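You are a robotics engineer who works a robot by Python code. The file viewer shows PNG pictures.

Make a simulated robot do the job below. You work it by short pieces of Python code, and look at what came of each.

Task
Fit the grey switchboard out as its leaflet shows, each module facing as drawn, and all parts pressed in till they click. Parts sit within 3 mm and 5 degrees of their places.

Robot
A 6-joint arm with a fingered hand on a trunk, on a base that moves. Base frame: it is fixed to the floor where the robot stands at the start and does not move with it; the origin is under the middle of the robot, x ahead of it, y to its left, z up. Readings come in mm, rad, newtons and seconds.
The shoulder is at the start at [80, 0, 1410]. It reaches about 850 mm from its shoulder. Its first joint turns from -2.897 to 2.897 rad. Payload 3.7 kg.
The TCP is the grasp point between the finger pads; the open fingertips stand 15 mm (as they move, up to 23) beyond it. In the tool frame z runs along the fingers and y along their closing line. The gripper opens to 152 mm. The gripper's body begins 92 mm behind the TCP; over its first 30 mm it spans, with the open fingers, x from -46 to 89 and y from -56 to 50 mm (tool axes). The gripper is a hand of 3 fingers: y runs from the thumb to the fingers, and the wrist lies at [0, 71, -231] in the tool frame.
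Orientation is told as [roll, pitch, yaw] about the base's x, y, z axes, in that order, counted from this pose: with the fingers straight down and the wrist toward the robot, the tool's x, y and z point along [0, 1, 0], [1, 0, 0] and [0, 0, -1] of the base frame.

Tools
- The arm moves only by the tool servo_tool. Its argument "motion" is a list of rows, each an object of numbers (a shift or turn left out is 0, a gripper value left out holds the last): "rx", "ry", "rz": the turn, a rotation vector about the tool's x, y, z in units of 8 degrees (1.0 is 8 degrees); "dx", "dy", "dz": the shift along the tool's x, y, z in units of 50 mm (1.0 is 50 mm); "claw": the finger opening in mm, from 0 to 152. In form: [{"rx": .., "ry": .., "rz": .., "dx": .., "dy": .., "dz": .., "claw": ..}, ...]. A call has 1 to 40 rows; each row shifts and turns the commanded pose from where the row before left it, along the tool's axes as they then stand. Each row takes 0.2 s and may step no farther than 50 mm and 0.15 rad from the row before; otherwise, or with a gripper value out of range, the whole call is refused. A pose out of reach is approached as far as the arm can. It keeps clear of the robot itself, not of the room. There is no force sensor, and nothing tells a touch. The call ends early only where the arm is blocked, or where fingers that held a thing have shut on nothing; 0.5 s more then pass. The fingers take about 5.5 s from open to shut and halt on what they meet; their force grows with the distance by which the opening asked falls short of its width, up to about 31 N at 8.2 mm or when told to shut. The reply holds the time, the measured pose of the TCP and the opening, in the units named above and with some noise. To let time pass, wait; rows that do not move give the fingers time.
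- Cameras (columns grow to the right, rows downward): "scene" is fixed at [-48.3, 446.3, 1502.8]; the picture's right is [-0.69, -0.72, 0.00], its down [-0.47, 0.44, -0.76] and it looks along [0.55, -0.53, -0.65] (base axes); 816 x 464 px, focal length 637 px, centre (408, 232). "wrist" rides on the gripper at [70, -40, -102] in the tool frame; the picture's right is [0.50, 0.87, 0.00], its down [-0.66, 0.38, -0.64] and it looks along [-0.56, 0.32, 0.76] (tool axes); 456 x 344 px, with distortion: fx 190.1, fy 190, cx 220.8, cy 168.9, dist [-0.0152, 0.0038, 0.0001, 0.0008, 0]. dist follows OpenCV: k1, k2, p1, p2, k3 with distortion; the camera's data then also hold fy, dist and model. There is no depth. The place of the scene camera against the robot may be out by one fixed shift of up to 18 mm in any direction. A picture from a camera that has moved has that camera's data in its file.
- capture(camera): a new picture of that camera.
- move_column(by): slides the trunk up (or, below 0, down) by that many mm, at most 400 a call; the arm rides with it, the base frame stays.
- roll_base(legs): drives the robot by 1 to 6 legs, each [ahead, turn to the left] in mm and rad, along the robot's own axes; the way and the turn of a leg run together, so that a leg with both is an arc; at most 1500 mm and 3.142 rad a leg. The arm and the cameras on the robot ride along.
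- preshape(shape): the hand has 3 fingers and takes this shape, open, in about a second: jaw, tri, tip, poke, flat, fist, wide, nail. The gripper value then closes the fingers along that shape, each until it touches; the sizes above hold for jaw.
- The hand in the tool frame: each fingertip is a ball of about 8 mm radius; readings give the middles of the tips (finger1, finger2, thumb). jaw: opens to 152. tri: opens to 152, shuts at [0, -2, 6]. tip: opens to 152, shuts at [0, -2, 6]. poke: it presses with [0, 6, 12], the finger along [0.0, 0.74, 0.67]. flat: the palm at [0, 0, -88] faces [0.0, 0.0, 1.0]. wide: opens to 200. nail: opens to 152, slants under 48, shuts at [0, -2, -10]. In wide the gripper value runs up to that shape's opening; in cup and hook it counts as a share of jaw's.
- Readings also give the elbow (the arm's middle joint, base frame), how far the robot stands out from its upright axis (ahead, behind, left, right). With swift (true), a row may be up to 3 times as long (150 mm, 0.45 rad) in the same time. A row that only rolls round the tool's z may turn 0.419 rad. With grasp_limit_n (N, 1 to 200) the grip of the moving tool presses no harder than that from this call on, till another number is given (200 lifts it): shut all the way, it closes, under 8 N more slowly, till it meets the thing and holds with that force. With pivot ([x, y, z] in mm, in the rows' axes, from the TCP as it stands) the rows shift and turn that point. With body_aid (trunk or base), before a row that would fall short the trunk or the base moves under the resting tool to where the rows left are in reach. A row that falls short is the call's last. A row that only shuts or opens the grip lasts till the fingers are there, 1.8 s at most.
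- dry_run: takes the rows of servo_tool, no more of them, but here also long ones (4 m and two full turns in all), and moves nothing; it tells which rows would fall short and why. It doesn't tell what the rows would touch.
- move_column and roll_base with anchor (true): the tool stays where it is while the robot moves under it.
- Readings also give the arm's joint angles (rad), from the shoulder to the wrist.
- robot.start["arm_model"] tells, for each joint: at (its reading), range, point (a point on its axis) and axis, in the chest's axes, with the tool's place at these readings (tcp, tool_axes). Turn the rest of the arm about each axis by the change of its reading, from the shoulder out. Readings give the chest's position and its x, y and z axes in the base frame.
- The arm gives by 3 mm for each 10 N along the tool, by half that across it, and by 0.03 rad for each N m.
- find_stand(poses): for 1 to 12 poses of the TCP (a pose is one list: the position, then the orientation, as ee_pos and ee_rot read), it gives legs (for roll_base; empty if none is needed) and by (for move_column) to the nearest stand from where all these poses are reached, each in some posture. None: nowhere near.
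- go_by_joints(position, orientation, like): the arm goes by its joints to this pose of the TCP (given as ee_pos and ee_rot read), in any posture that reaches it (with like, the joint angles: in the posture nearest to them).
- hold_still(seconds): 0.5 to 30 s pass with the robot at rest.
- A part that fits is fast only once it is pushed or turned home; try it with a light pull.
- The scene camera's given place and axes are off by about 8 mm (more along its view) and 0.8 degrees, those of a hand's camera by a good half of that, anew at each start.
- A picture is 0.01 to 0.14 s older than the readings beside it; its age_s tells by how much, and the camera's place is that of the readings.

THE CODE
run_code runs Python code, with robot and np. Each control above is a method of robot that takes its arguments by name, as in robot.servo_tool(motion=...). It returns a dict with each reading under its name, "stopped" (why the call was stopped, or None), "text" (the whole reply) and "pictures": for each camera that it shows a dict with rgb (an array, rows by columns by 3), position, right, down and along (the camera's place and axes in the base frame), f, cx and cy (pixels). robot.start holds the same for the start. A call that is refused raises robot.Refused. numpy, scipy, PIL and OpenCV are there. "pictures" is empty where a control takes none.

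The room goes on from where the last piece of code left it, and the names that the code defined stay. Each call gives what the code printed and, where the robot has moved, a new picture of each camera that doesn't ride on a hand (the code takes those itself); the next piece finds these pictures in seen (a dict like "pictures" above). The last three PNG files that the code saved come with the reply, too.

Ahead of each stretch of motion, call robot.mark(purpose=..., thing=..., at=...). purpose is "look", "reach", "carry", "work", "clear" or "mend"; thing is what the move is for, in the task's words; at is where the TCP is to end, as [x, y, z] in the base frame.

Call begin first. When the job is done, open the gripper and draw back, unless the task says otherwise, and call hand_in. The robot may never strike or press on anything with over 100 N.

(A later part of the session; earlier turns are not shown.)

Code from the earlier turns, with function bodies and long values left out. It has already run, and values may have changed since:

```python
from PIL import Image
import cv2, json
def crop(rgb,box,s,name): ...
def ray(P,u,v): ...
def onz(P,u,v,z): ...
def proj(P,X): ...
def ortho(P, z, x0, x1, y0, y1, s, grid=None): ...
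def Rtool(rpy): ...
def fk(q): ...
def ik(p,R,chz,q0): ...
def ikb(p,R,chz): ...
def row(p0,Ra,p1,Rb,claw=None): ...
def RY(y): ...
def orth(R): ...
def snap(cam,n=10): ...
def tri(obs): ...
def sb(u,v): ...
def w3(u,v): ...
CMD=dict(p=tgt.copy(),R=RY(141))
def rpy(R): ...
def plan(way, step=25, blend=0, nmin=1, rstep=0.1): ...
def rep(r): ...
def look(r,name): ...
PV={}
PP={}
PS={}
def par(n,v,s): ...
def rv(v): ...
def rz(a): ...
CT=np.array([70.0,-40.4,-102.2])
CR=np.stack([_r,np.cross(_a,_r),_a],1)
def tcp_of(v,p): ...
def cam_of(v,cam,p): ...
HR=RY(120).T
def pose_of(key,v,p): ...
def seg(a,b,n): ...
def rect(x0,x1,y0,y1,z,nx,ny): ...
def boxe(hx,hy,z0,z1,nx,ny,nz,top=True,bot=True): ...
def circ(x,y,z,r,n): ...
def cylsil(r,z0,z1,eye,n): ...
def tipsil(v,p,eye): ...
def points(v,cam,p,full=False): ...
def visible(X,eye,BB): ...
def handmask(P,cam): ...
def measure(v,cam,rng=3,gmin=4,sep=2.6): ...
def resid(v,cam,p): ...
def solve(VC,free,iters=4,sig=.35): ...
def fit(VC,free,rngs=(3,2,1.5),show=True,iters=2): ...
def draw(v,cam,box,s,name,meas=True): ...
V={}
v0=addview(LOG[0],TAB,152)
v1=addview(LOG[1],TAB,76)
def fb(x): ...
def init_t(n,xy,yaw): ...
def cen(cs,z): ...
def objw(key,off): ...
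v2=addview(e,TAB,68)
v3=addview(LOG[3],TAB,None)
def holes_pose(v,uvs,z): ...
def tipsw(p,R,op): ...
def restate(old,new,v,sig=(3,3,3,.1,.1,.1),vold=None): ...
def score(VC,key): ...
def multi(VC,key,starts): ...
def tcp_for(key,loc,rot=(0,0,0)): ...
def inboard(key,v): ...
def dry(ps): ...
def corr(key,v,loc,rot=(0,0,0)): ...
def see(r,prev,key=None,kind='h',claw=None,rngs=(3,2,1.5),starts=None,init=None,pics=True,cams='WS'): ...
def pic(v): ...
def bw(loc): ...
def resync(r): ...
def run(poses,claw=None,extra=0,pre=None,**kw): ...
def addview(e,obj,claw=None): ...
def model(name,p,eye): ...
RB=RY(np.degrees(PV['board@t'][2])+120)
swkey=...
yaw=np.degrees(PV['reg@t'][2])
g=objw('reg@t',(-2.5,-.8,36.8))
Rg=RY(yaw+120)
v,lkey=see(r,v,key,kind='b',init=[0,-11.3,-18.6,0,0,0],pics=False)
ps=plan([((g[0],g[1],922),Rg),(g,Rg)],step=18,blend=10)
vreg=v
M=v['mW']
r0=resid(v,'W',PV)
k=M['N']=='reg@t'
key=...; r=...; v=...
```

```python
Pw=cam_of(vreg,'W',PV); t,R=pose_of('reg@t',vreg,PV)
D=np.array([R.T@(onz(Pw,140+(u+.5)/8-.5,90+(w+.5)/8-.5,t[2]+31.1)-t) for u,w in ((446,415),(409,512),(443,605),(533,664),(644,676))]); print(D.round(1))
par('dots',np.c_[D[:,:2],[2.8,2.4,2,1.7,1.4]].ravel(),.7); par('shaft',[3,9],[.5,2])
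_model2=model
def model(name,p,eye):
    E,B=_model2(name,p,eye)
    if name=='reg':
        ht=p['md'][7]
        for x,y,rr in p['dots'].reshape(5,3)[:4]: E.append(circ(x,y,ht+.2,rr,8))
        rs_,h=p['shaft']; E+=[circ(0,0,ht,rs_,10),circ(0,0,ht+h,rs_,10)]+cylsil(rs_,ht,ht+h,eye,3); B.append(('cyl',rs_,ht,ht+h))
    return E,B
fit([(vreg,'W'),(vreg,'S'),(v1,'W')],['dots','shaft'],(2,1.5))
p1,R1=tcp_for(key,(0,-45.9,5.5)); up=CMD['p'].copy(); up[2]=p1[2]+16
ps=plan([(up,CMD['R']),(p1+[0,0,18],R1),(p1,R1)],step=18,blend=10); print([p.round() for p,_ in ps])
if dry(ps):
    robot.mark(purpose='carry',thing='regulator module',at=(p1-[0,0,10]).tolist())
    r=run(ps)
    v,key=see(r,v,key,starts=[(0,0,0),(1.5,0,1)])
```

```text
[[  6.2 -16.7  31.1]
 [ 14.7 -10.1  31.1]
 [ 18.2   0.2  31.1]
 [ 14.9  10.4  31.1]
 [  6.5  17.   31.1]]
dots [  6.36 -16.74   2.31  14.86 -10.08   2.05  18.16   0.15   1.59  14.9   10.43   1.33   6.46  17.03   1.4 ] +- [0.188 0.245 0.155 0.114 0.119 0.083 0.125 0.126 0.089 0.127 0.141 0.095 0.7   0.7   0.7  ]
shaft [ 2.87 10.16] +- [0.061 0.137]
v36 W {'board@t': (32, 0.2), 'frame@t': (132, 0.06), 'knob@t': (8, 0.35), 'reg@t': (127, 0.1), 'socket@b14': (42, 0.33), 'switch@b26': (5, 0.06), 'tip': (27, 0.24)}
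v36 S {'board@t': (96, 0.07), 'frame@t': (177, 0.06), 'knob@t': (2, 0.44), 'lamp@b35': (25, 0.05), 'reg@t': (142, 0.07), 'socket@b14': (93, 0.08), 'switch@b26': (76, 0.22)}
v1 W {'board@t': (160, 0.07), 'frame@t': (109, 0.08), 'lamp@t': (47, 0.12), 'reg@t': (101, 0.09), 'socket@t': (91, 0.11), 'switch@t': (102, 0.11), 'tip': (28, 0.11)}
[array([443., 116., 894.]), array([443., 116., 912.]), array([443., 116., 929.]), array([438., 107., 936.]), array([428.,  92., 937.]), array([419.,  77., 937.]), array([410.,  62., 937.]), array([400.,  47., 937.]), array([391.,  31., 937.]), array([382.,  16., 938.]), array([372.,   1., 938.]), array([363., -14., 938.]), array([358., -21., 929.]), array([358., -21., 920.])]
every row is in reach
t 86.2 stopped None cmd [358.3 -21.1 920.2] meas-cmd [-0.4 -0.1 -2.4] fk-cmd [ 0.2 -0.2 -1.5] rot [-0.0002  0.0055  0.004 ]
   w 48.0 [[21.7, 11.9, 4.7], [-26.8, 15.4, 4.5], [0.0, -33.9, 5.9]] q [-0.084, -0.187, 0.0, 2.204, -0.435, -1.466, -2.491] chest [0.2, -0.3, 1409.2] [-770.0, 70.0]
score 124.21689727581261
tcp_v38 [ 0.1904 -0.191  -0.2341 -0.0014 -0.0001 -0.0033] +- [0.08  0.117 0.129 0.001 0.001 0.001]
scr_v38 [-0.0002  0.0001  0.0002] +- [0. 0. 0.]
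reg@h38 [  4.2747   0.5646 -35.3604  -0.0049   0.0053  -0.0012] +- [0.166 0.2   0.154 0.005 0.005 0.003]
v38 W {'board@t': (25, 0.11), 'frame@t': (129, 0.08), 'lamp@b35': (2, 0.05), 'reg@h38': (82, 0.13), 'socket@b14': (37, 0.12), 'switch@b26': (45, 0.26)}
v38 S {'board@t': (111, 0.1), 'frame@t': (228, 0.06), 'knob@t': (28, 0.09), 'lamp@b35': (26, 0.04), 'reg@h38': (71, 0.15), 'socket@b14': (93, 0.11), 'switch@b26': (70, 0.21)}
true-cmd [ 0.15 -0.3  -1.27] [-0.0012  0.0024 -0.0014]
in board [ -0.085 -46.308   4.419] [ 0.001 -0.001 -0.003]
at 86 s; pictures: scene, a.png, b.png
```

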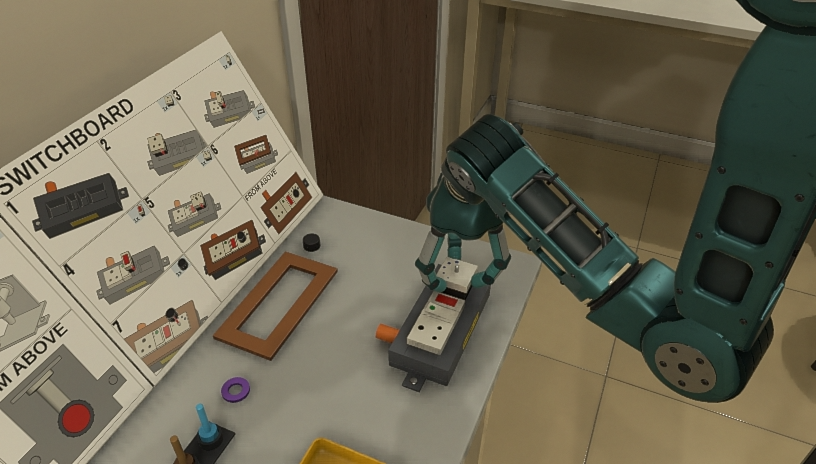

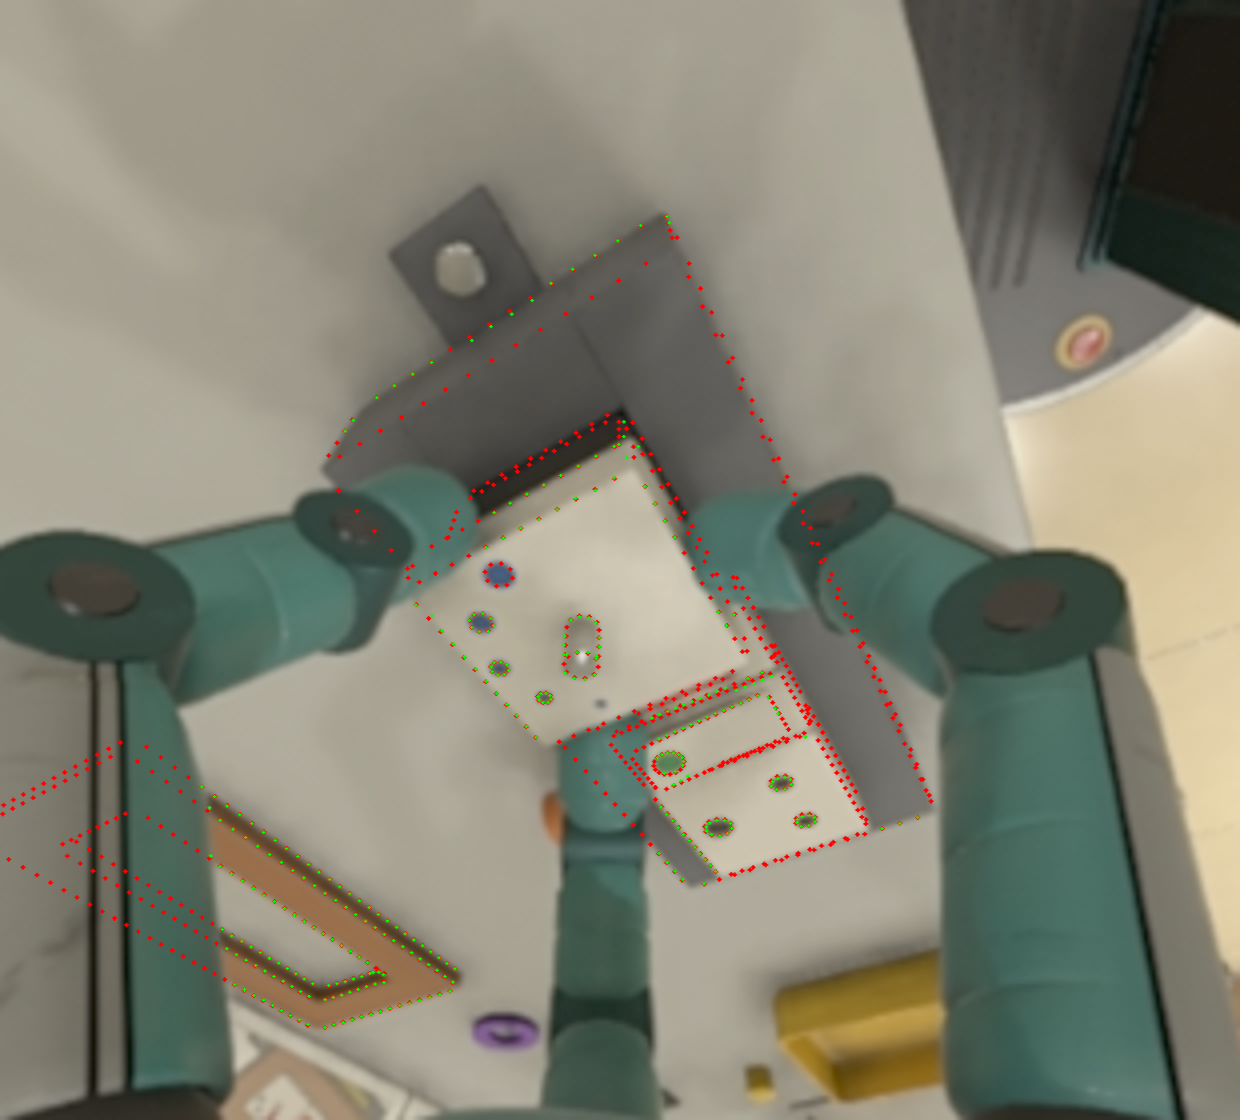

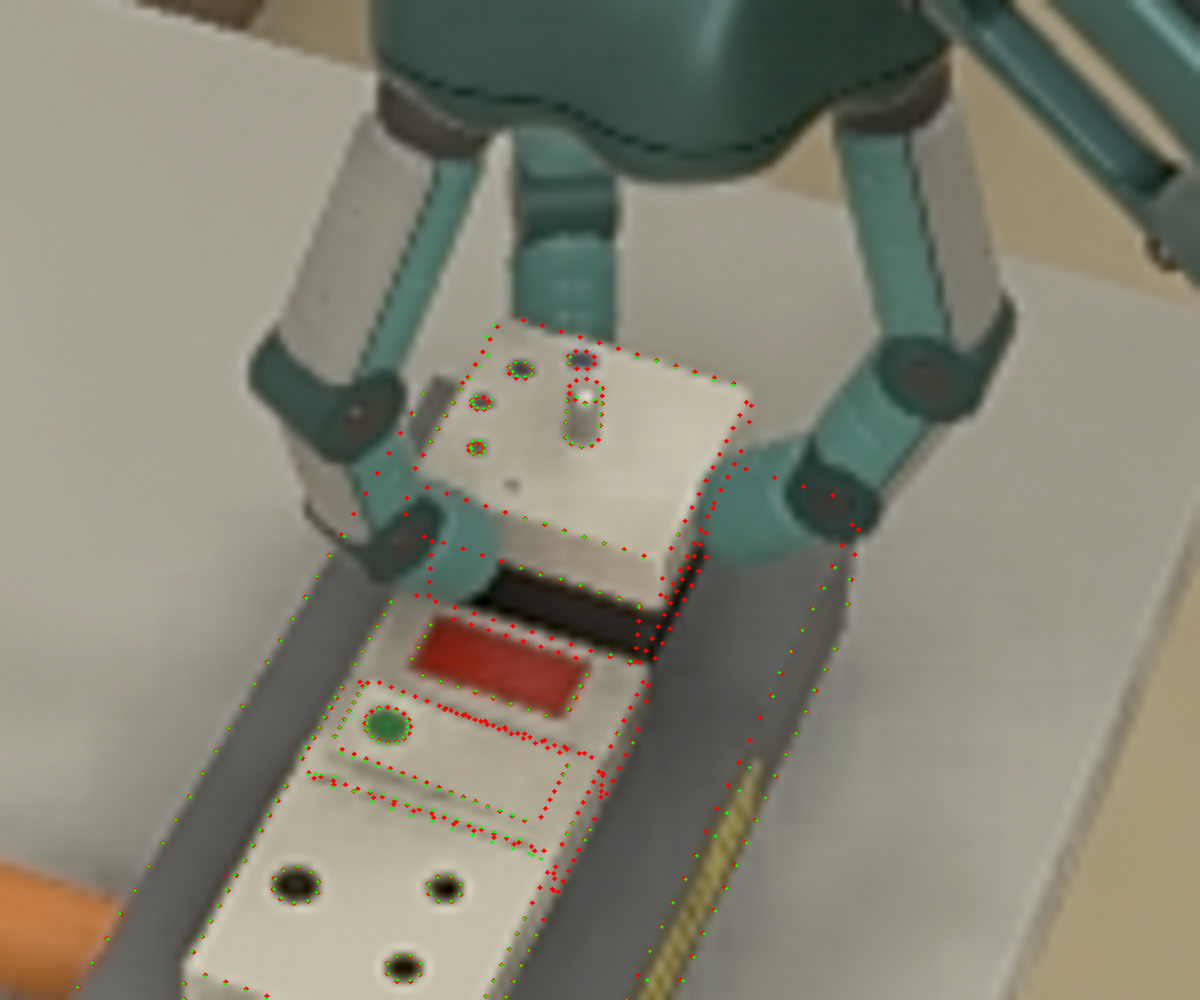

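```python
r=run([corr(key,v,(0,-45.05,z)) for z in (2.6,1.0)])
v,key=see(r,v,key,pics=False)
pos,rot=inboard(key,v)
if np.abs(pos[:2]-[0,-45.05]).max()<1.2:
    r=run([corr(key,v,(0,-45.05,z)) for z in (.6,-.8,-2.5,-4.3)])
    v,key=see(r,v,key,pics=False); pos,rot=inboard(key,v)
    if pos[2]<-2.8 and np.abs(rot).max()<.04:
        r=run([],claw=66,extra=4)
        v,key=see(r,v,key,kind='b',starts=[(0,0,0),(0,0,-2)],pics=False)
pic(v)
```

```text
t 86.8 stopped None cmd [357.9 -19.8 916.8] meas-cmd [-0.4  0.3 -3.3] fk-cmd [ 0.6 -0.7 -1.8] rot [ 0.0024  0.004  -0.003 ]
   w 48.0 [[21.7, 11.9, 4.7], [-26.8, 15.4, 4.5], [0.0, -33.9, 5.9]] q [-0.086, -0.19, 0.0, 2.192, -0.436, -1.454, -2.482] chest [0.1, -0.3, 1409.2] [-770.0, 70.0]
tcp_v39 [ 0.2945 -0.4879  0.9805 -0.0025 -0.0012  0.0017] +- [0.082 0.119 0.134 0.001 0.001 0.001]
scr_v39 [-0.0002  0.0001  0.0001] +- [0. 0. 0.]
reg@h39 [  4.2123   0.5472 -35.2734  -0.0038   0.0066  -0.0004] +- [0.171 0.198 0.156 0.005 0.005 0.003]
v39 W {'board@t': (24, 0.11), 'frame@t': (123, 0.06), 'lamp@b35': (3, 0.01), 'reg@h39': (80, 0.13), 'socket@b14': (38, 0.13), 'switch@b26': (44, 0.28)}
v39 S {'board@t': (110, 0.1), 'frame@t': (228, 0.06), 'knob@t': (28, 0.08), 'lamp@b35': (24, 0.04), 'reg@h39': (69, 0.15), 'socket@b14': (93, 0.1), 'switch@b26': (71, 0.17)}
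true-cmd [ 0.44 -0.74 -0.99] [ 0.0002  0.0024 -0.0004]
in board [  0.049 -45.54    1.37 ] [0.002 0.001 0.002]
t 87.9 stopped None cmd [357.6 -19.3 911.1] meas-cmd [ 0.7 -0.7 -0.7] fk-cmd [ 0.9  0.2 -0.6] rot [0.0017 0.0039 0.0028]
   w 47.9 [[21.4, 12.8, 6.2], [-26.8, 15.4, 4.5], [0.0, -33.9, 5.9]] q [-0.094, -0.195, 0.0, 2.178, -0.442, -1.438, -2.468] chest [-0.2, -0.7, 1409.2] [-770.0, 70.0]
tcp_v40 [-0.1454 -0.3259  0.1127  0.0001  0.0009  0.0005] +- [0.072 0.09  0.114 0.001 0.001 0.001]
scr_v40 [-0.0002  0.0001  0.0002] +- [0. 0. 0.]
reg@h40 [  4.3616   0.4278 -35.1419  -0.0009  -0.0012  -0.0024] +- [0.159 0.174 0.129 0.005 0.005 0.003]
v40 W {'board@t': (37, 0.11), 'frame@t': (118, 0.06), 'knob@t': (3, 0.38), 'lamp@b35': (4, 0.07), 'reg@h40': (78, 0.09), 'socket@b14': (45, 0.17), 'switch@b26': (43, 0.33)}
v40 S {'board@t': (104, 0.09), 'frame@t': (228, 0.06), 'knob@t': (28, 0.09), 'lamp@b35': (21, 0.07), 'reg@h40': (71, 0.09), 'socket@b14': (93, 0.1), 'switch@b26': (71, 0.22)}
true-cmd [ 0.28 -0.42 -0.26] [0.0017 0.0031 0.0018]
in board [  0.124 -44.747  -3.435] [ 0.004 -0.008  0.   ]
t 89.7 stopped None cmd [357.6 -19.3 911.1] meas-cmd [ 0.4 -0.2 -1.1] fk-cmd [-0.1  0.6 -1.3] rot [0.0045 0.0043 0.0028]
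   w 67.2 [[36.5, 20.6, 5.5], [-36.8, 20.8, 6.5], [-0.1, -42.5, 6.5]] q [-0.094, -0.197, 0.0, 2.178, -0.44, -1.438, -2.468] chest [0.0, -0.4, 1409.2] [-770.0, 70.0]
score 160.9584043280316
tcp_v41 [-0.1368 -0.0388  0.1159 -0.0002  0.001   0.0003] +- [0.068 0.087 0.11  0.001 0.001 0.001]
scr_v41 [-0.0002  0.0001  0.0001] +- [0. 0. 0.]
reg@b41 [  0.0003 -44.9932  -4.2564   0.0016   0.01     0.011 ] +- [0.154 0.141 0.096 0.004 0.004 0.003]
v41 W {'board@t': (43, 0.11), 'frame@t': (119, 0.06), 'knob@t': (3, 0.35), 'lamp@b35': (5, 0.07), 'reg@b41': (90, 0.09), 'socket@b14': (46, 0.16), 'switch@b26': (48, 0.28)}
v41 S {'board@t': (109, 0.1), 'frame@t': (228, 0.06), 'knob@t': (28, 0.09), 'lamp@b35': (16, 0.08), 'reg@b41': (92, 0.08), 'socket@b14': (93, 0.1), 'switch@b26': (69, 0.19)}
true-cmd [-0.08  0.1  -0.55] [0.0027 0.004  0.0018]
in board [  0.    -44.993  -4.256] [0.002 0.01  0.011]
at 90 s; pictures: scene, a.png, b.png
```

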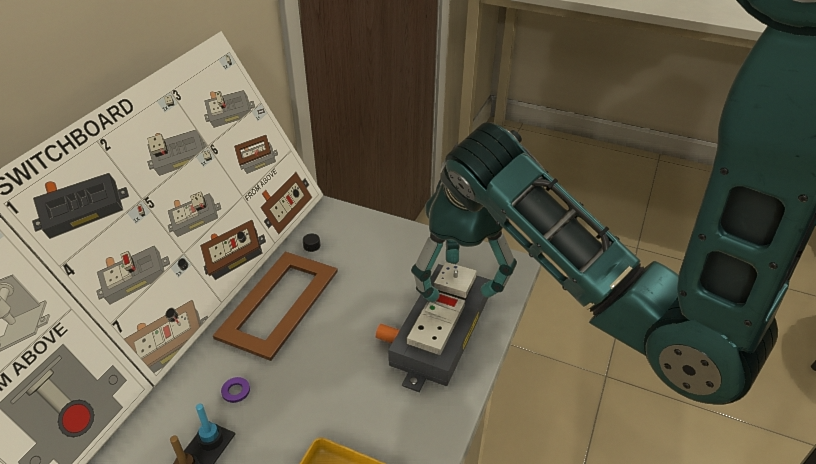

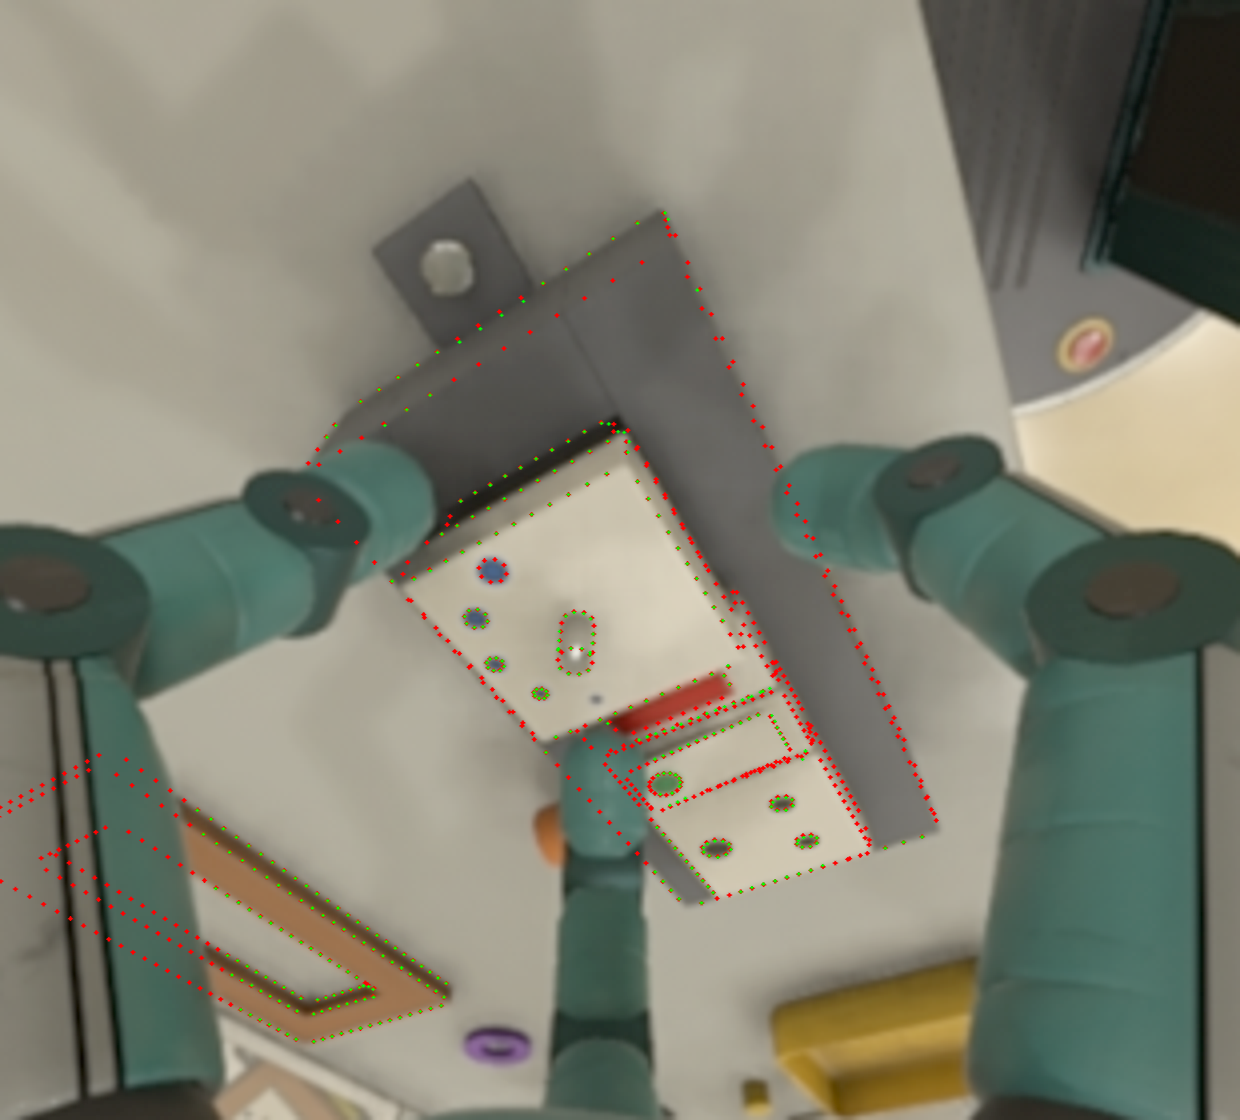

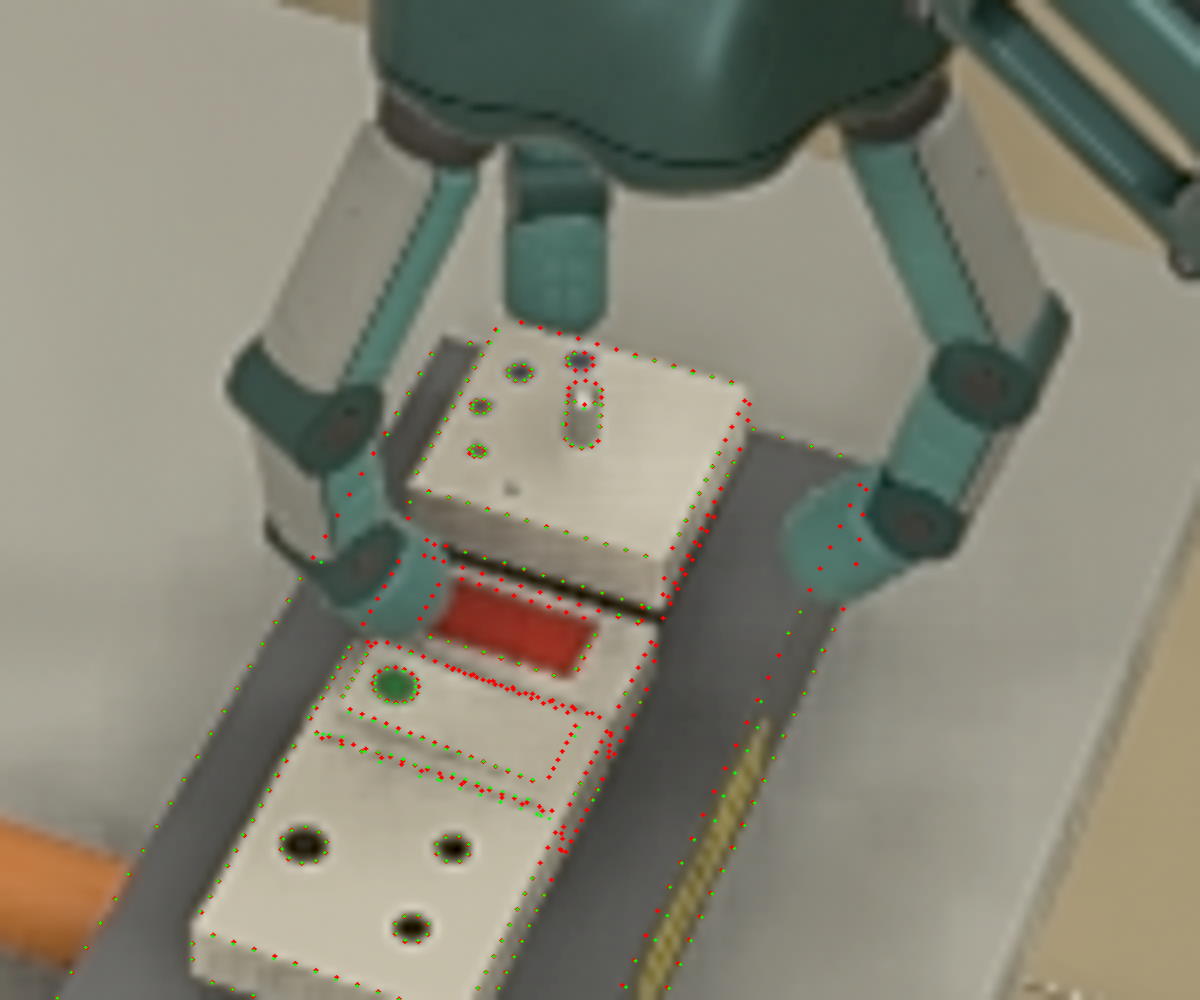

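```python
robot.mark(purpose='work',thing='regulator module',at=bw((0,-45.7,29.5)).tolist())
ps=plan([(CMD['p']+[0,0,19],CMD['R']),(bw((0,-45.7,49)),RB)],step=7,blend=3)
r=run(ps,claw=[66]*(len(ps)-2)+[17]*2,extra=4)
if not r['stopped']:
    r=run([(bw((0,y,z)),RB) for y,z in ((-45.7,47),(-45.7,45),(-45.8,42.5),(-46,40),(-46,37.5),(-45.9,35))])
    v,key=see(r,v,key,kind='b',starts=[(0,0,-2),(0,0,-4),(0,0,-6),(0,0,-8)]); h=(tcp_of(v,PV)[0]-bw((0,0,0)))[2]; print(h)
    if h<39.3 and not r['stopped']:
        r=run([(bw((0,-45.7,z)),RB) for z in (32,29,26,23,20,17.3)])
        v,key=see(r,v,key,kind='b',init=[0,-45,-18.8,0,0,0],starts=[(0,0,0),(0,0,2),(0,0,4)])
        print('tcp above board',tcp_of(v,PV)[0]-bw((0,-45,0)))
```

```text
t 92.0 stopped None cmd [362.1 -18.3 928.2] meas-cmd [ 1.1 -1.  -0.5] fk-cmd [-0.  -0.3 -1.2] rot [0.0054 0.0022 0.0037]
   w 17.6 [[12.2, 6.3, 4.8], [-10.8, 6.5, 5.0], [0.2, -15.9, 6.0]] q [-0.099, -0.162, 0.0, 2.215, -0.445, -1.51, -2.499] chest [0.0, -0.4, 1409.2] [-770.0, 70.0]
t 93.6 stopped None cmd [362.2 -18.5 914.2] meas-cmd [1.  0.3 1.3] fk-cmd [ 0.8 -0.   0.3] rot [ 0.0052 -0.0014  0.0017]
   w 17.8 [[13.7, 7.8, 6.5], [-14.2, 8.0, 5.7], [-0.6, -17.1, 6.0]] q [-0.099, -0.175, 0.0, 2.176, -0.447, -1.459, -2.475] chest [0.0, 0.2, 1410.1] [-770.0, 70.0]
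score 39.409745178537335
tcp_v42 [-0.066   0.0573  0.7426 -0.0001 -0.002   0.0015] +- [0.066 0.105 0.124 0.001 0.001 0.001]
scr_v42 [-0.0002  0.0001  0.0002] +- [0. 0. 0.]
reg@b42 [  0.5676 -45.0833 -13.2267  -0.0124  -0.0181   0.0192] +- [0.365 0.523 0.175 0.013 0.01  0.008]
v42 W {'board@t': (45, 0.12), 'frame@t': (93, 0.07), 'lamp@b35': (6, 0.07), 'reg@b42': (32, 0.21), 'socket@b14': (38, 0.15), 'switch@b26': (52, 0.27)}
v42 S {'board@t': (113, 0.1), 'frame@t': (228, 0.06), 'knob@t': (28, 0.09), 'lamp@b35': (26, 0.05), 'reg@b42': (28, 0.15), 'socket@b14': (93, 0.1), 'switch@b26': (69, 0.24)}
true-cmd [0.42 0.12 1.15] [ 0.0029 -0.0025  0.0027]
in board [  0.568 -45.083 -13.227] [-0.012 -0.018  0.019]
36.150626775688124
t 95.0 stopped None cmd [362.1 -18.3 896.5] meas-cmd [ 1.  -0.9 11.6] fk-cmd [ 2.7 -0.5 10.6] rot [-0.0016 -0.0138  0.0027]
   w 18.5 [[14.1, 7.5, 6.5], [-14.2, 8.0, 5.7], [0.8, -16.1, 5.9]] q [-0.106, -0.182, 0.0, 2.15, -0.461, -1.424, -2.454] chest [-5.1, -0.3, 1410.3] [-770.0, 70.0]
score 53.19092172520383
tcp_v43 [-1.2128  0.3337  1.4227 -0.0011 -0.002  -0.0001] +- [0.072 0.105 0.123 0.001 0.001 0.001]
scr_v43 [-0.0002  0.0001  0.0002] +- [0. 0. 0.]
reg@b43 [ -0.2895 -44.5431 -18.5418   0.0155   0.0071   0.0141] +- [0.293 0.272 0.2   0.008 0.009 0.005]
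v43 W {'board@t': (34, 0.1), 'frame@t': (93, 0.05), 'lamp@b35': (11, 0.05), 'reg@b43': (52, 0.08), 'socket@b14': (49, 0.17), 'switch@b26': (50, 0.28)}
v43 S {'board@t': (112, 0.09), 'frame@t': (228, 0.06), 'knob@t': (28, 0.09), 'lamp@b35': (25, 0.05), 'reg@b43': (24, 0.17), 'socket@b14': (93, 0.1), 'switch@b26': (70, 0.23)}
true-cmd [ 0.69 -0.37 12.98] [-0.0036 -0.0132  0.0022]
in board [ -0.289 -44.543 -18.542] [0.015 0.007 0.014]
tcp above board [ 0.96324302 -1.00920599 30.28372177]
at 95 s; pictures: scene, a.png, b.png
```

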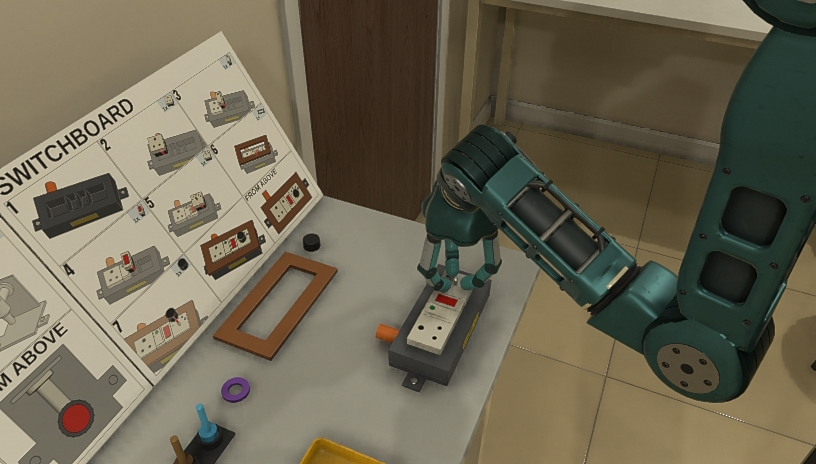

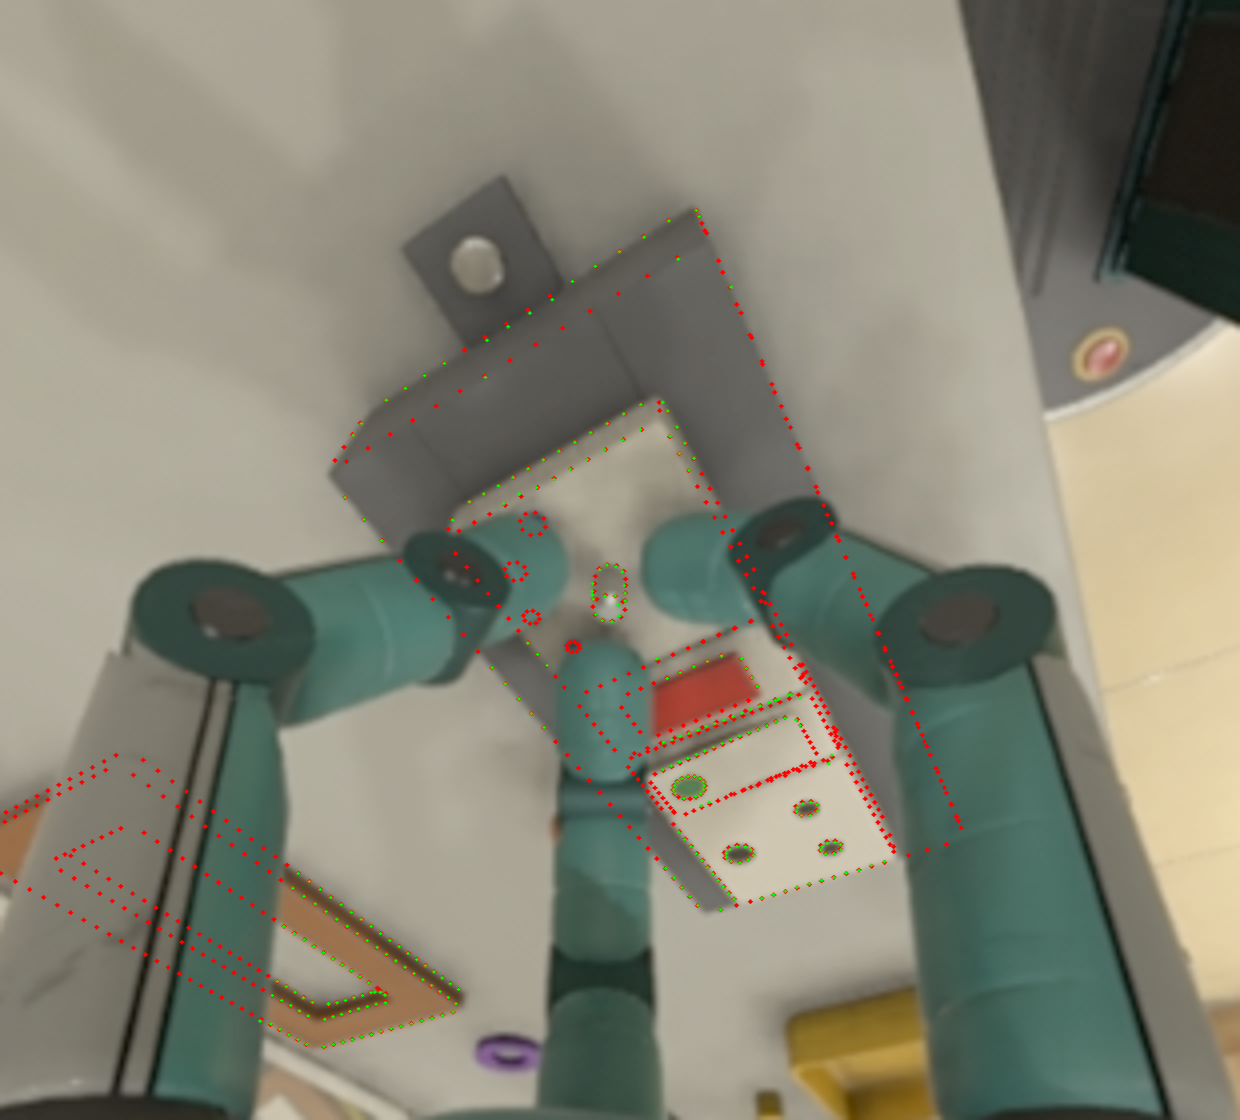

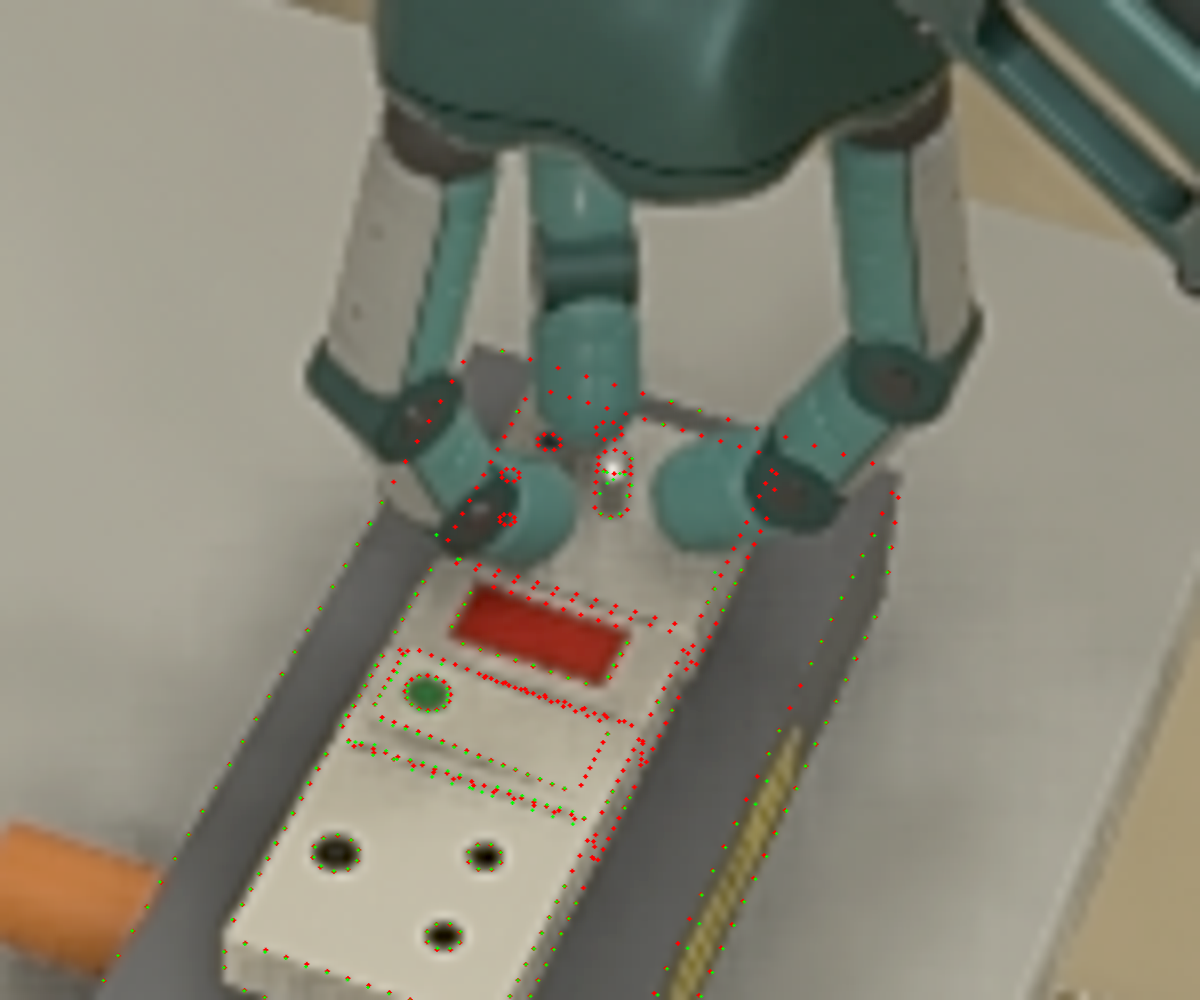

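```python
rkey=key; PV[rkey]=np.array([0,-45,-18.8,0,0,0.]); PP[rkey]=PV[rkey].copy(); PS[rkey]=np.array([1,1,3,.003,.003,.005])
Sc=cam_of(v0,'S',PV); tf,Rf=pose_of('frame@t',v0,PV)
def sa(u,w): return ((u+.5)/4-.5,20+(w+.5)/4-.5)
b0=onz(Sc,*sa(1293,706),tf[2]); b1=onz(Sc,*sa(618,1465),tf[2]); print('leaflet foot',Rf.T@(b0-tf),Rf.T@(b1-tf))
o,d=ray(Sc,*sa(886,43)); ax=(b1-b0)/np.linalg.norm(b1-b0); top=o+d*((b0-o)@ax)/(d@ax); print('top',Rf.T@(top-tf))
ims=[]
for vv,op in ((V['v26'],44),(V['v35'],68),(V['v36'],68),(v0,152)):
    P=cam_of(vv,'S',PV); t,R=tcp_of(vv,PV); C=tipsw(t,R,op); u,w=proj(P,t)[0].astype(int); box=(u-70,w-45,u+70,w+45); s=6
    im=np.array(Image.fromarray(P['rgb']).crop(box).resize((140*s,90*s),Image.BICUBIC))
    for c in C:
        uv=proj(P,c)[0]; rad=9*P['f']/((c-P['position'])@P['along'])
        cv2.circle(im,tuple(int(x) for x in ((uv-box[:2]+.5)*s-.5)*16),int(rad*s*16),(255,0,0),1,cv2.LINE_AA,4)
    ims.append(im)
Image.fromarray(np.vstack([np.hstack(ims[:2]),np.hstack(ims[2:])])).save('a.png')
```

```text
leaflet foot [  63.55418084 -239.14112473    0.        ] [ 64.96486882 180.95707606   0.        ]
top [ 213.47196765 -239.64454803  263.66628673]
at 95 s; pictures: a.png
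```

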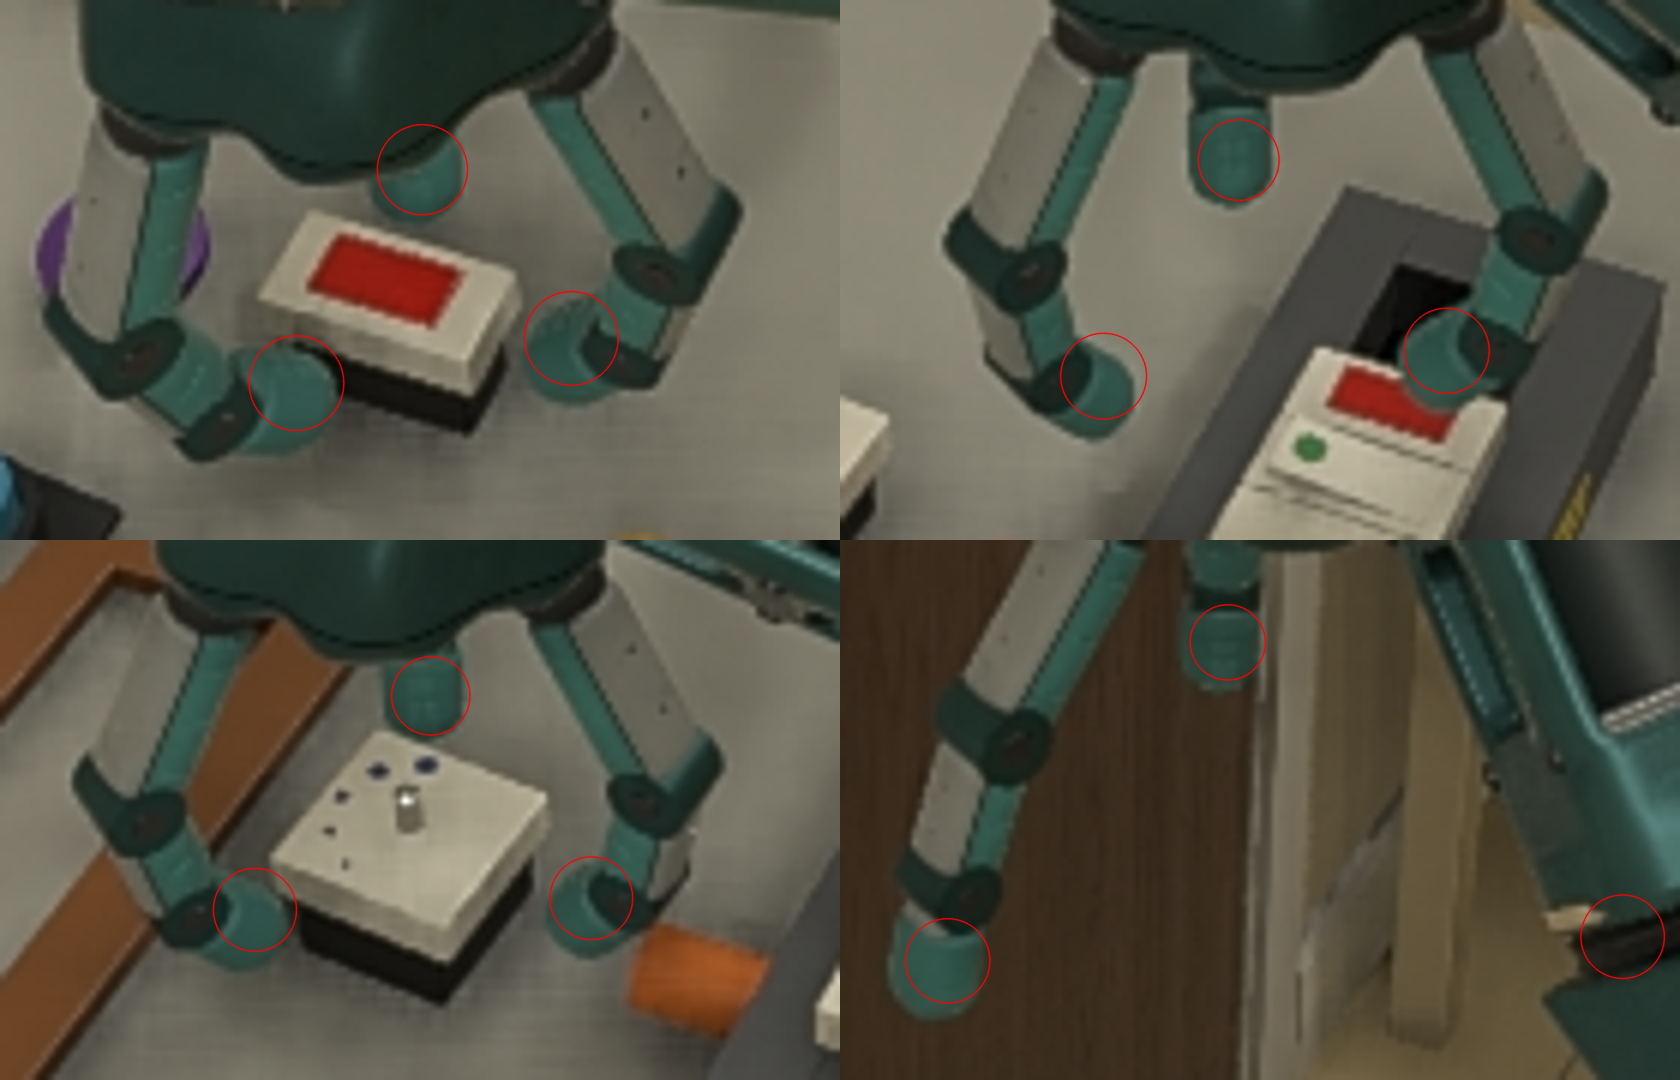

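```python
OFF=np.array([1.1,1.9,-3.0])  # true hand centre in my nominal object frame
offt=HR@OFF
Pt=dict(v0['W']); Pt['position']=CT+PV['he'][:3]-offt; C=rv(PV['he'][3:])@CR; Pt['right'],Pt['down'],Pt['along']=C.T
print('cam in true tool',Pt['position'])
def onx(uv,x):
    o,d=ray(Pt,*uv); return (o+d*(x-o[0])/d[0]).round(1)
for op,a,b in ((152,w3(238,290),w3(192,436)),(76,w3(422,370),w3(222,438)),(68,w3(440,380),w3(241,438)),(0,w3(603,447),w3(456,484))):
    print(op,[onx(a,x) for x in (9,11)],[onx(b,x) for x in (9,11)])
# leaflet lower edge by two cameras
draw(v2,'W',(0,130,260,310),5,'a.png',False)
Image.fromarray(ortho(Sc,tf[2],440,660,20,320,4,20)).save('b.png')
im=np.array(Image.fromarray(V['v17']['W']['rgb']).resize((456*3,344*3),Image.BICUBIC)); im2=np.array(Image.fromarray(v3['W']['rgb']).resize((456*3,344*3),Image.BICUBIC))
for I,vv in ((im,V['v17']),(im2,v2)):
    for u in proj(cam_of(vv,'W',PV),b0+(b1-b0)*np.linspace(0,1,40)[:,None]): cv2.circle(I,tuple(int(x) for x in ((u+.5)*3-.5)*16),30,(255,0,0),-1,cv2.LINE_AA,4)
Image.fromarray(np.vstack([im[500:900,:900],im2[400:900,:900]])).save('a.png')
```

```text
cam in true tool [  70.06410558  -39.11080325 -106.45770944]
152 [array([  9. , -81.7, -17.2]), array([ 11. , -80.3, -20.2])] [array([  9. , -69.8, -49.6]), array([ 11. , -68.8, -51.5])]
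76 [array([  9. , -53. , -16.1]), array([ 11. , -52.6, -19.1])] [array([  9. , -67.3, -48.1]), array([ 11. , -66.4, -50. ])]
68 [array([  9. , -49.7, -16.6]), array([ 11. , -49.3, -19.5])] [array([  9. , -65.8, -47. ]), array([ 11. , -64.9, -48.9])]
0 [array([  9. , -18.2, -14.2]), array([ 11. , -18.9, -17.2])] [array([  9. , -40.1, -39.9]), array([ 11. , -40. , -42.1])]
at 95 s; pictures: b.png, a.png
```

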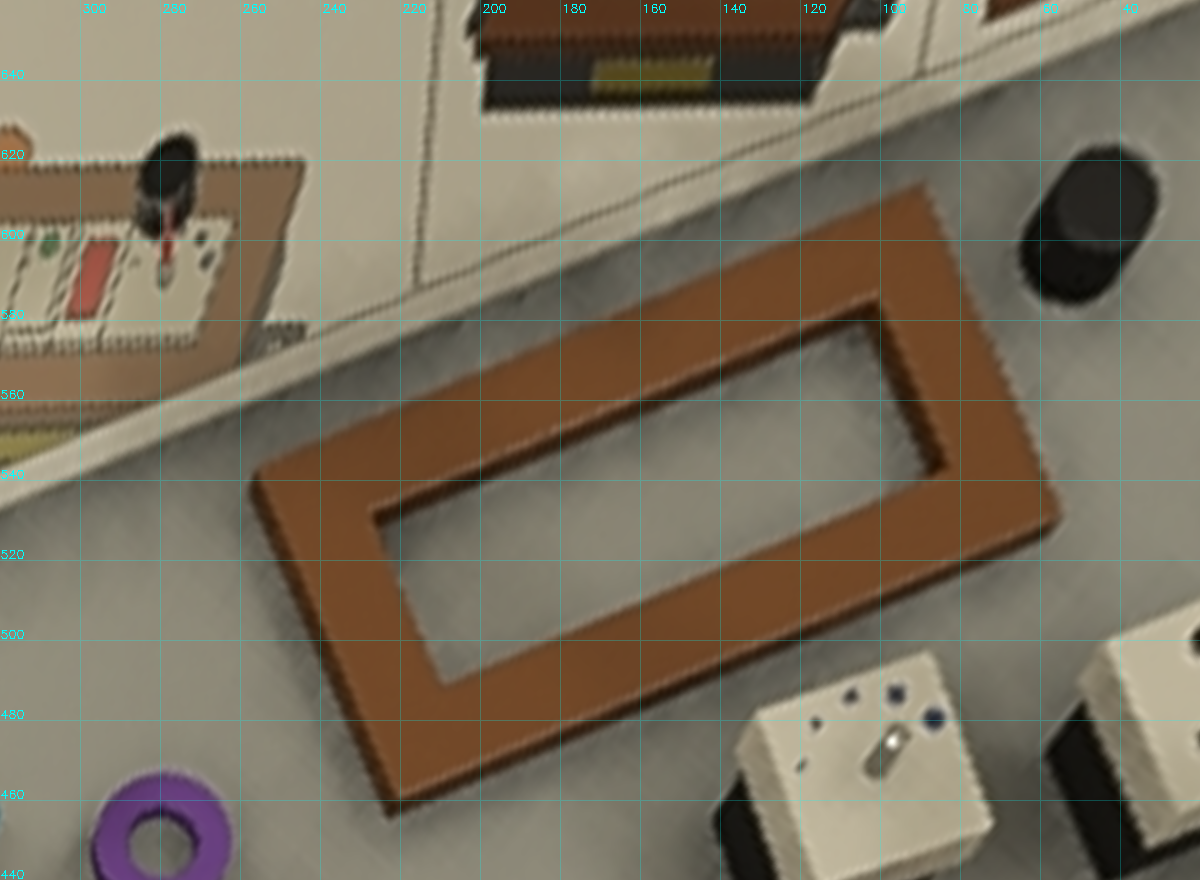

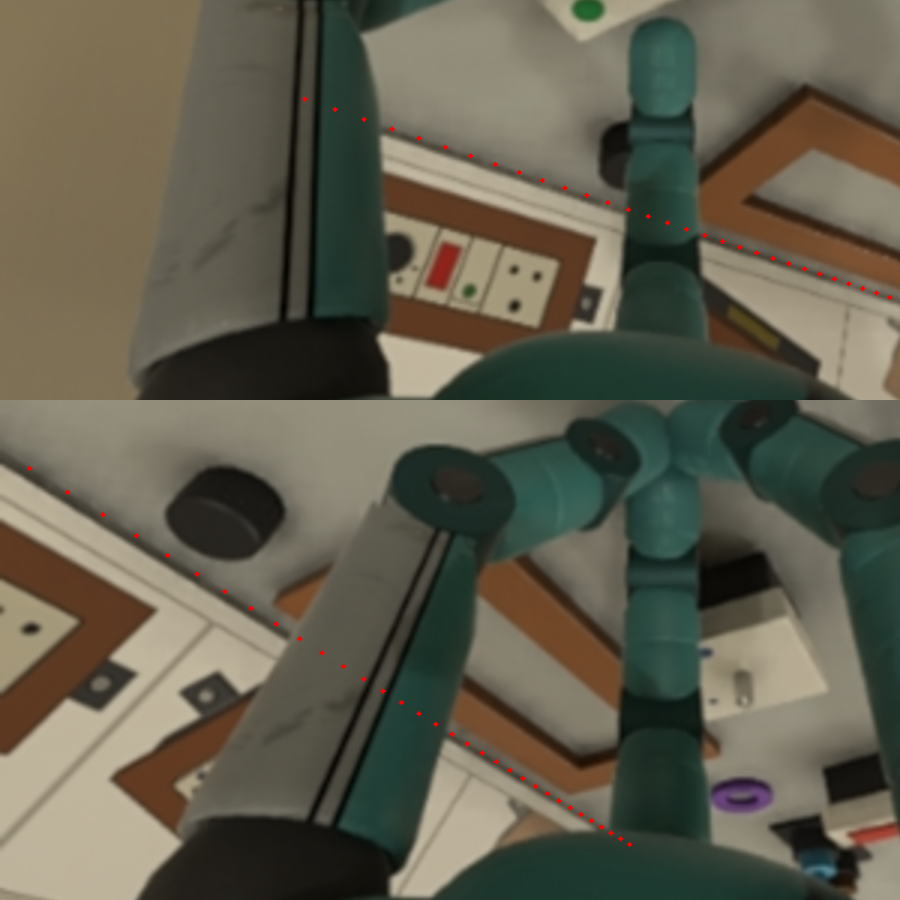

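```python
yawf=np.degrees(PV['frame@t'][2]); Rg=RY(yawf+150)
g=objw('frame@t',(-1,36.5,14.8))-Rg@offt; print(g,((tipsw(g+Rg@offt,Rg,115)-tf)@Rf).round(1))
robot.mark(purpose='reach',thing='brown frame',at=g.tolist())
pre=[(bw((0,-45.7,26)),RB),(bw((0,-45.7,36)),RB)]
sv=dict(CMD); CMD['p'],CMD['R']=pre[-1]
ps=pre+plan([(bw((0,-45.7,54)),RB),((g[0]-40,g[1]-40,925),RY(yawf+145)),(g+[0,0,36],Rg),(g+[0,0,11],Rg)],step=18,blend=10); CMD.update(sv); print([p.round() for p,_ in ps])
if dry(ps+[(g,Rg),(g+[0,0,70],Rg),(bw((0,36,50)),Rg),(bw((0,36,17)),Rg)]):
    r=run(ps,claw=[17]*2+[115]*(len(ps)-2))
    v,_=see(r,v,pics=False)
    t,R=tcp_of(v,PV); print(((tipsw(t+R@offt,R,115)-tf)@Rf).round(1))
    draw(v,'W',(0,0,456,344),3,'a.png'); draw(v,'S',(190,230,360,380),7,'b.png')
```

```text
[517.20191263 189.28939698 865.69394301] [[-57.7   3.8   8.8]
 [ -1.  102.    8.8]
 [ 55.7   3.7   8.8]]
[array([362., -18., 905.]), array([362., -18., 915.]), array([362., -18., 924.]), array([367., -12., 933.]), array([376.,   2., 932.]), array([386.,  16., 932.]), array([395.,  30., 931.]), array([405.,  44., 930.]), array([415.,  58., 929.]), array([424.,  72., 929.]), array([434.,  87., 928.]), array([444., 101., 927.]), array([453., 115., 927.]), array([463., 129., 926.]), array([473., 143., 925.]), array([483., 155., 921.]), array([494., 167., 915.]), array([506., 178., 908.]), array([515., 187., 900.]), array([517., 189., 885.]), array([517., 189., 877.])]
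every row is in reach
t 99.6 stopped None cmd [517.2 189.3 876.7] meas-cmd [ 0.5  1.  -2.7] fk-cmd [-0.5  0.2 -1.7] rot [-0.0016  0.0032  0.0027]
   w 112.9 [[55.6, 32.9, 7.0], [-57.5, 33.3, 6.5], [0.7, -65.0, 7.3]] q [-0.494, 0.361, 0.0, 1.353, -0.415, -1.15, -2.471] chest [1.0, -0.4, 1410.3] [-770.0, 70.0]
tcp_v44 [ 0.6509 -0.4997 -0.1726 -0.0003 -0.0009  0.0011] +- [0.136 0.251 0.195 0.002 0.002 0.001]
scr_v44 [-0.0001  0.      0.0001] +- [0. 0. 0.]
v44 W {'frame@t': (76, 0.2)}
v44 S {'board@t': (97, 0.06), 'frame@t': (159, 0.07), 'lamp@b35': (20, 0.08), 'reg@b43': (3, 0.84), 'socket@b14': (93, 0.08), 'switch@b26': (76, 0.22)}
true-cmd [ 0.6   0.06 -1.81] [-0.0018  0.0026  0.0043]
[[-57.    3.3  18.2]
 [ -0.7 101.8  17.9]
 [ 56.4   3.8  17.8]]
at 100 s; pictures: scene, a.png, b.png
```

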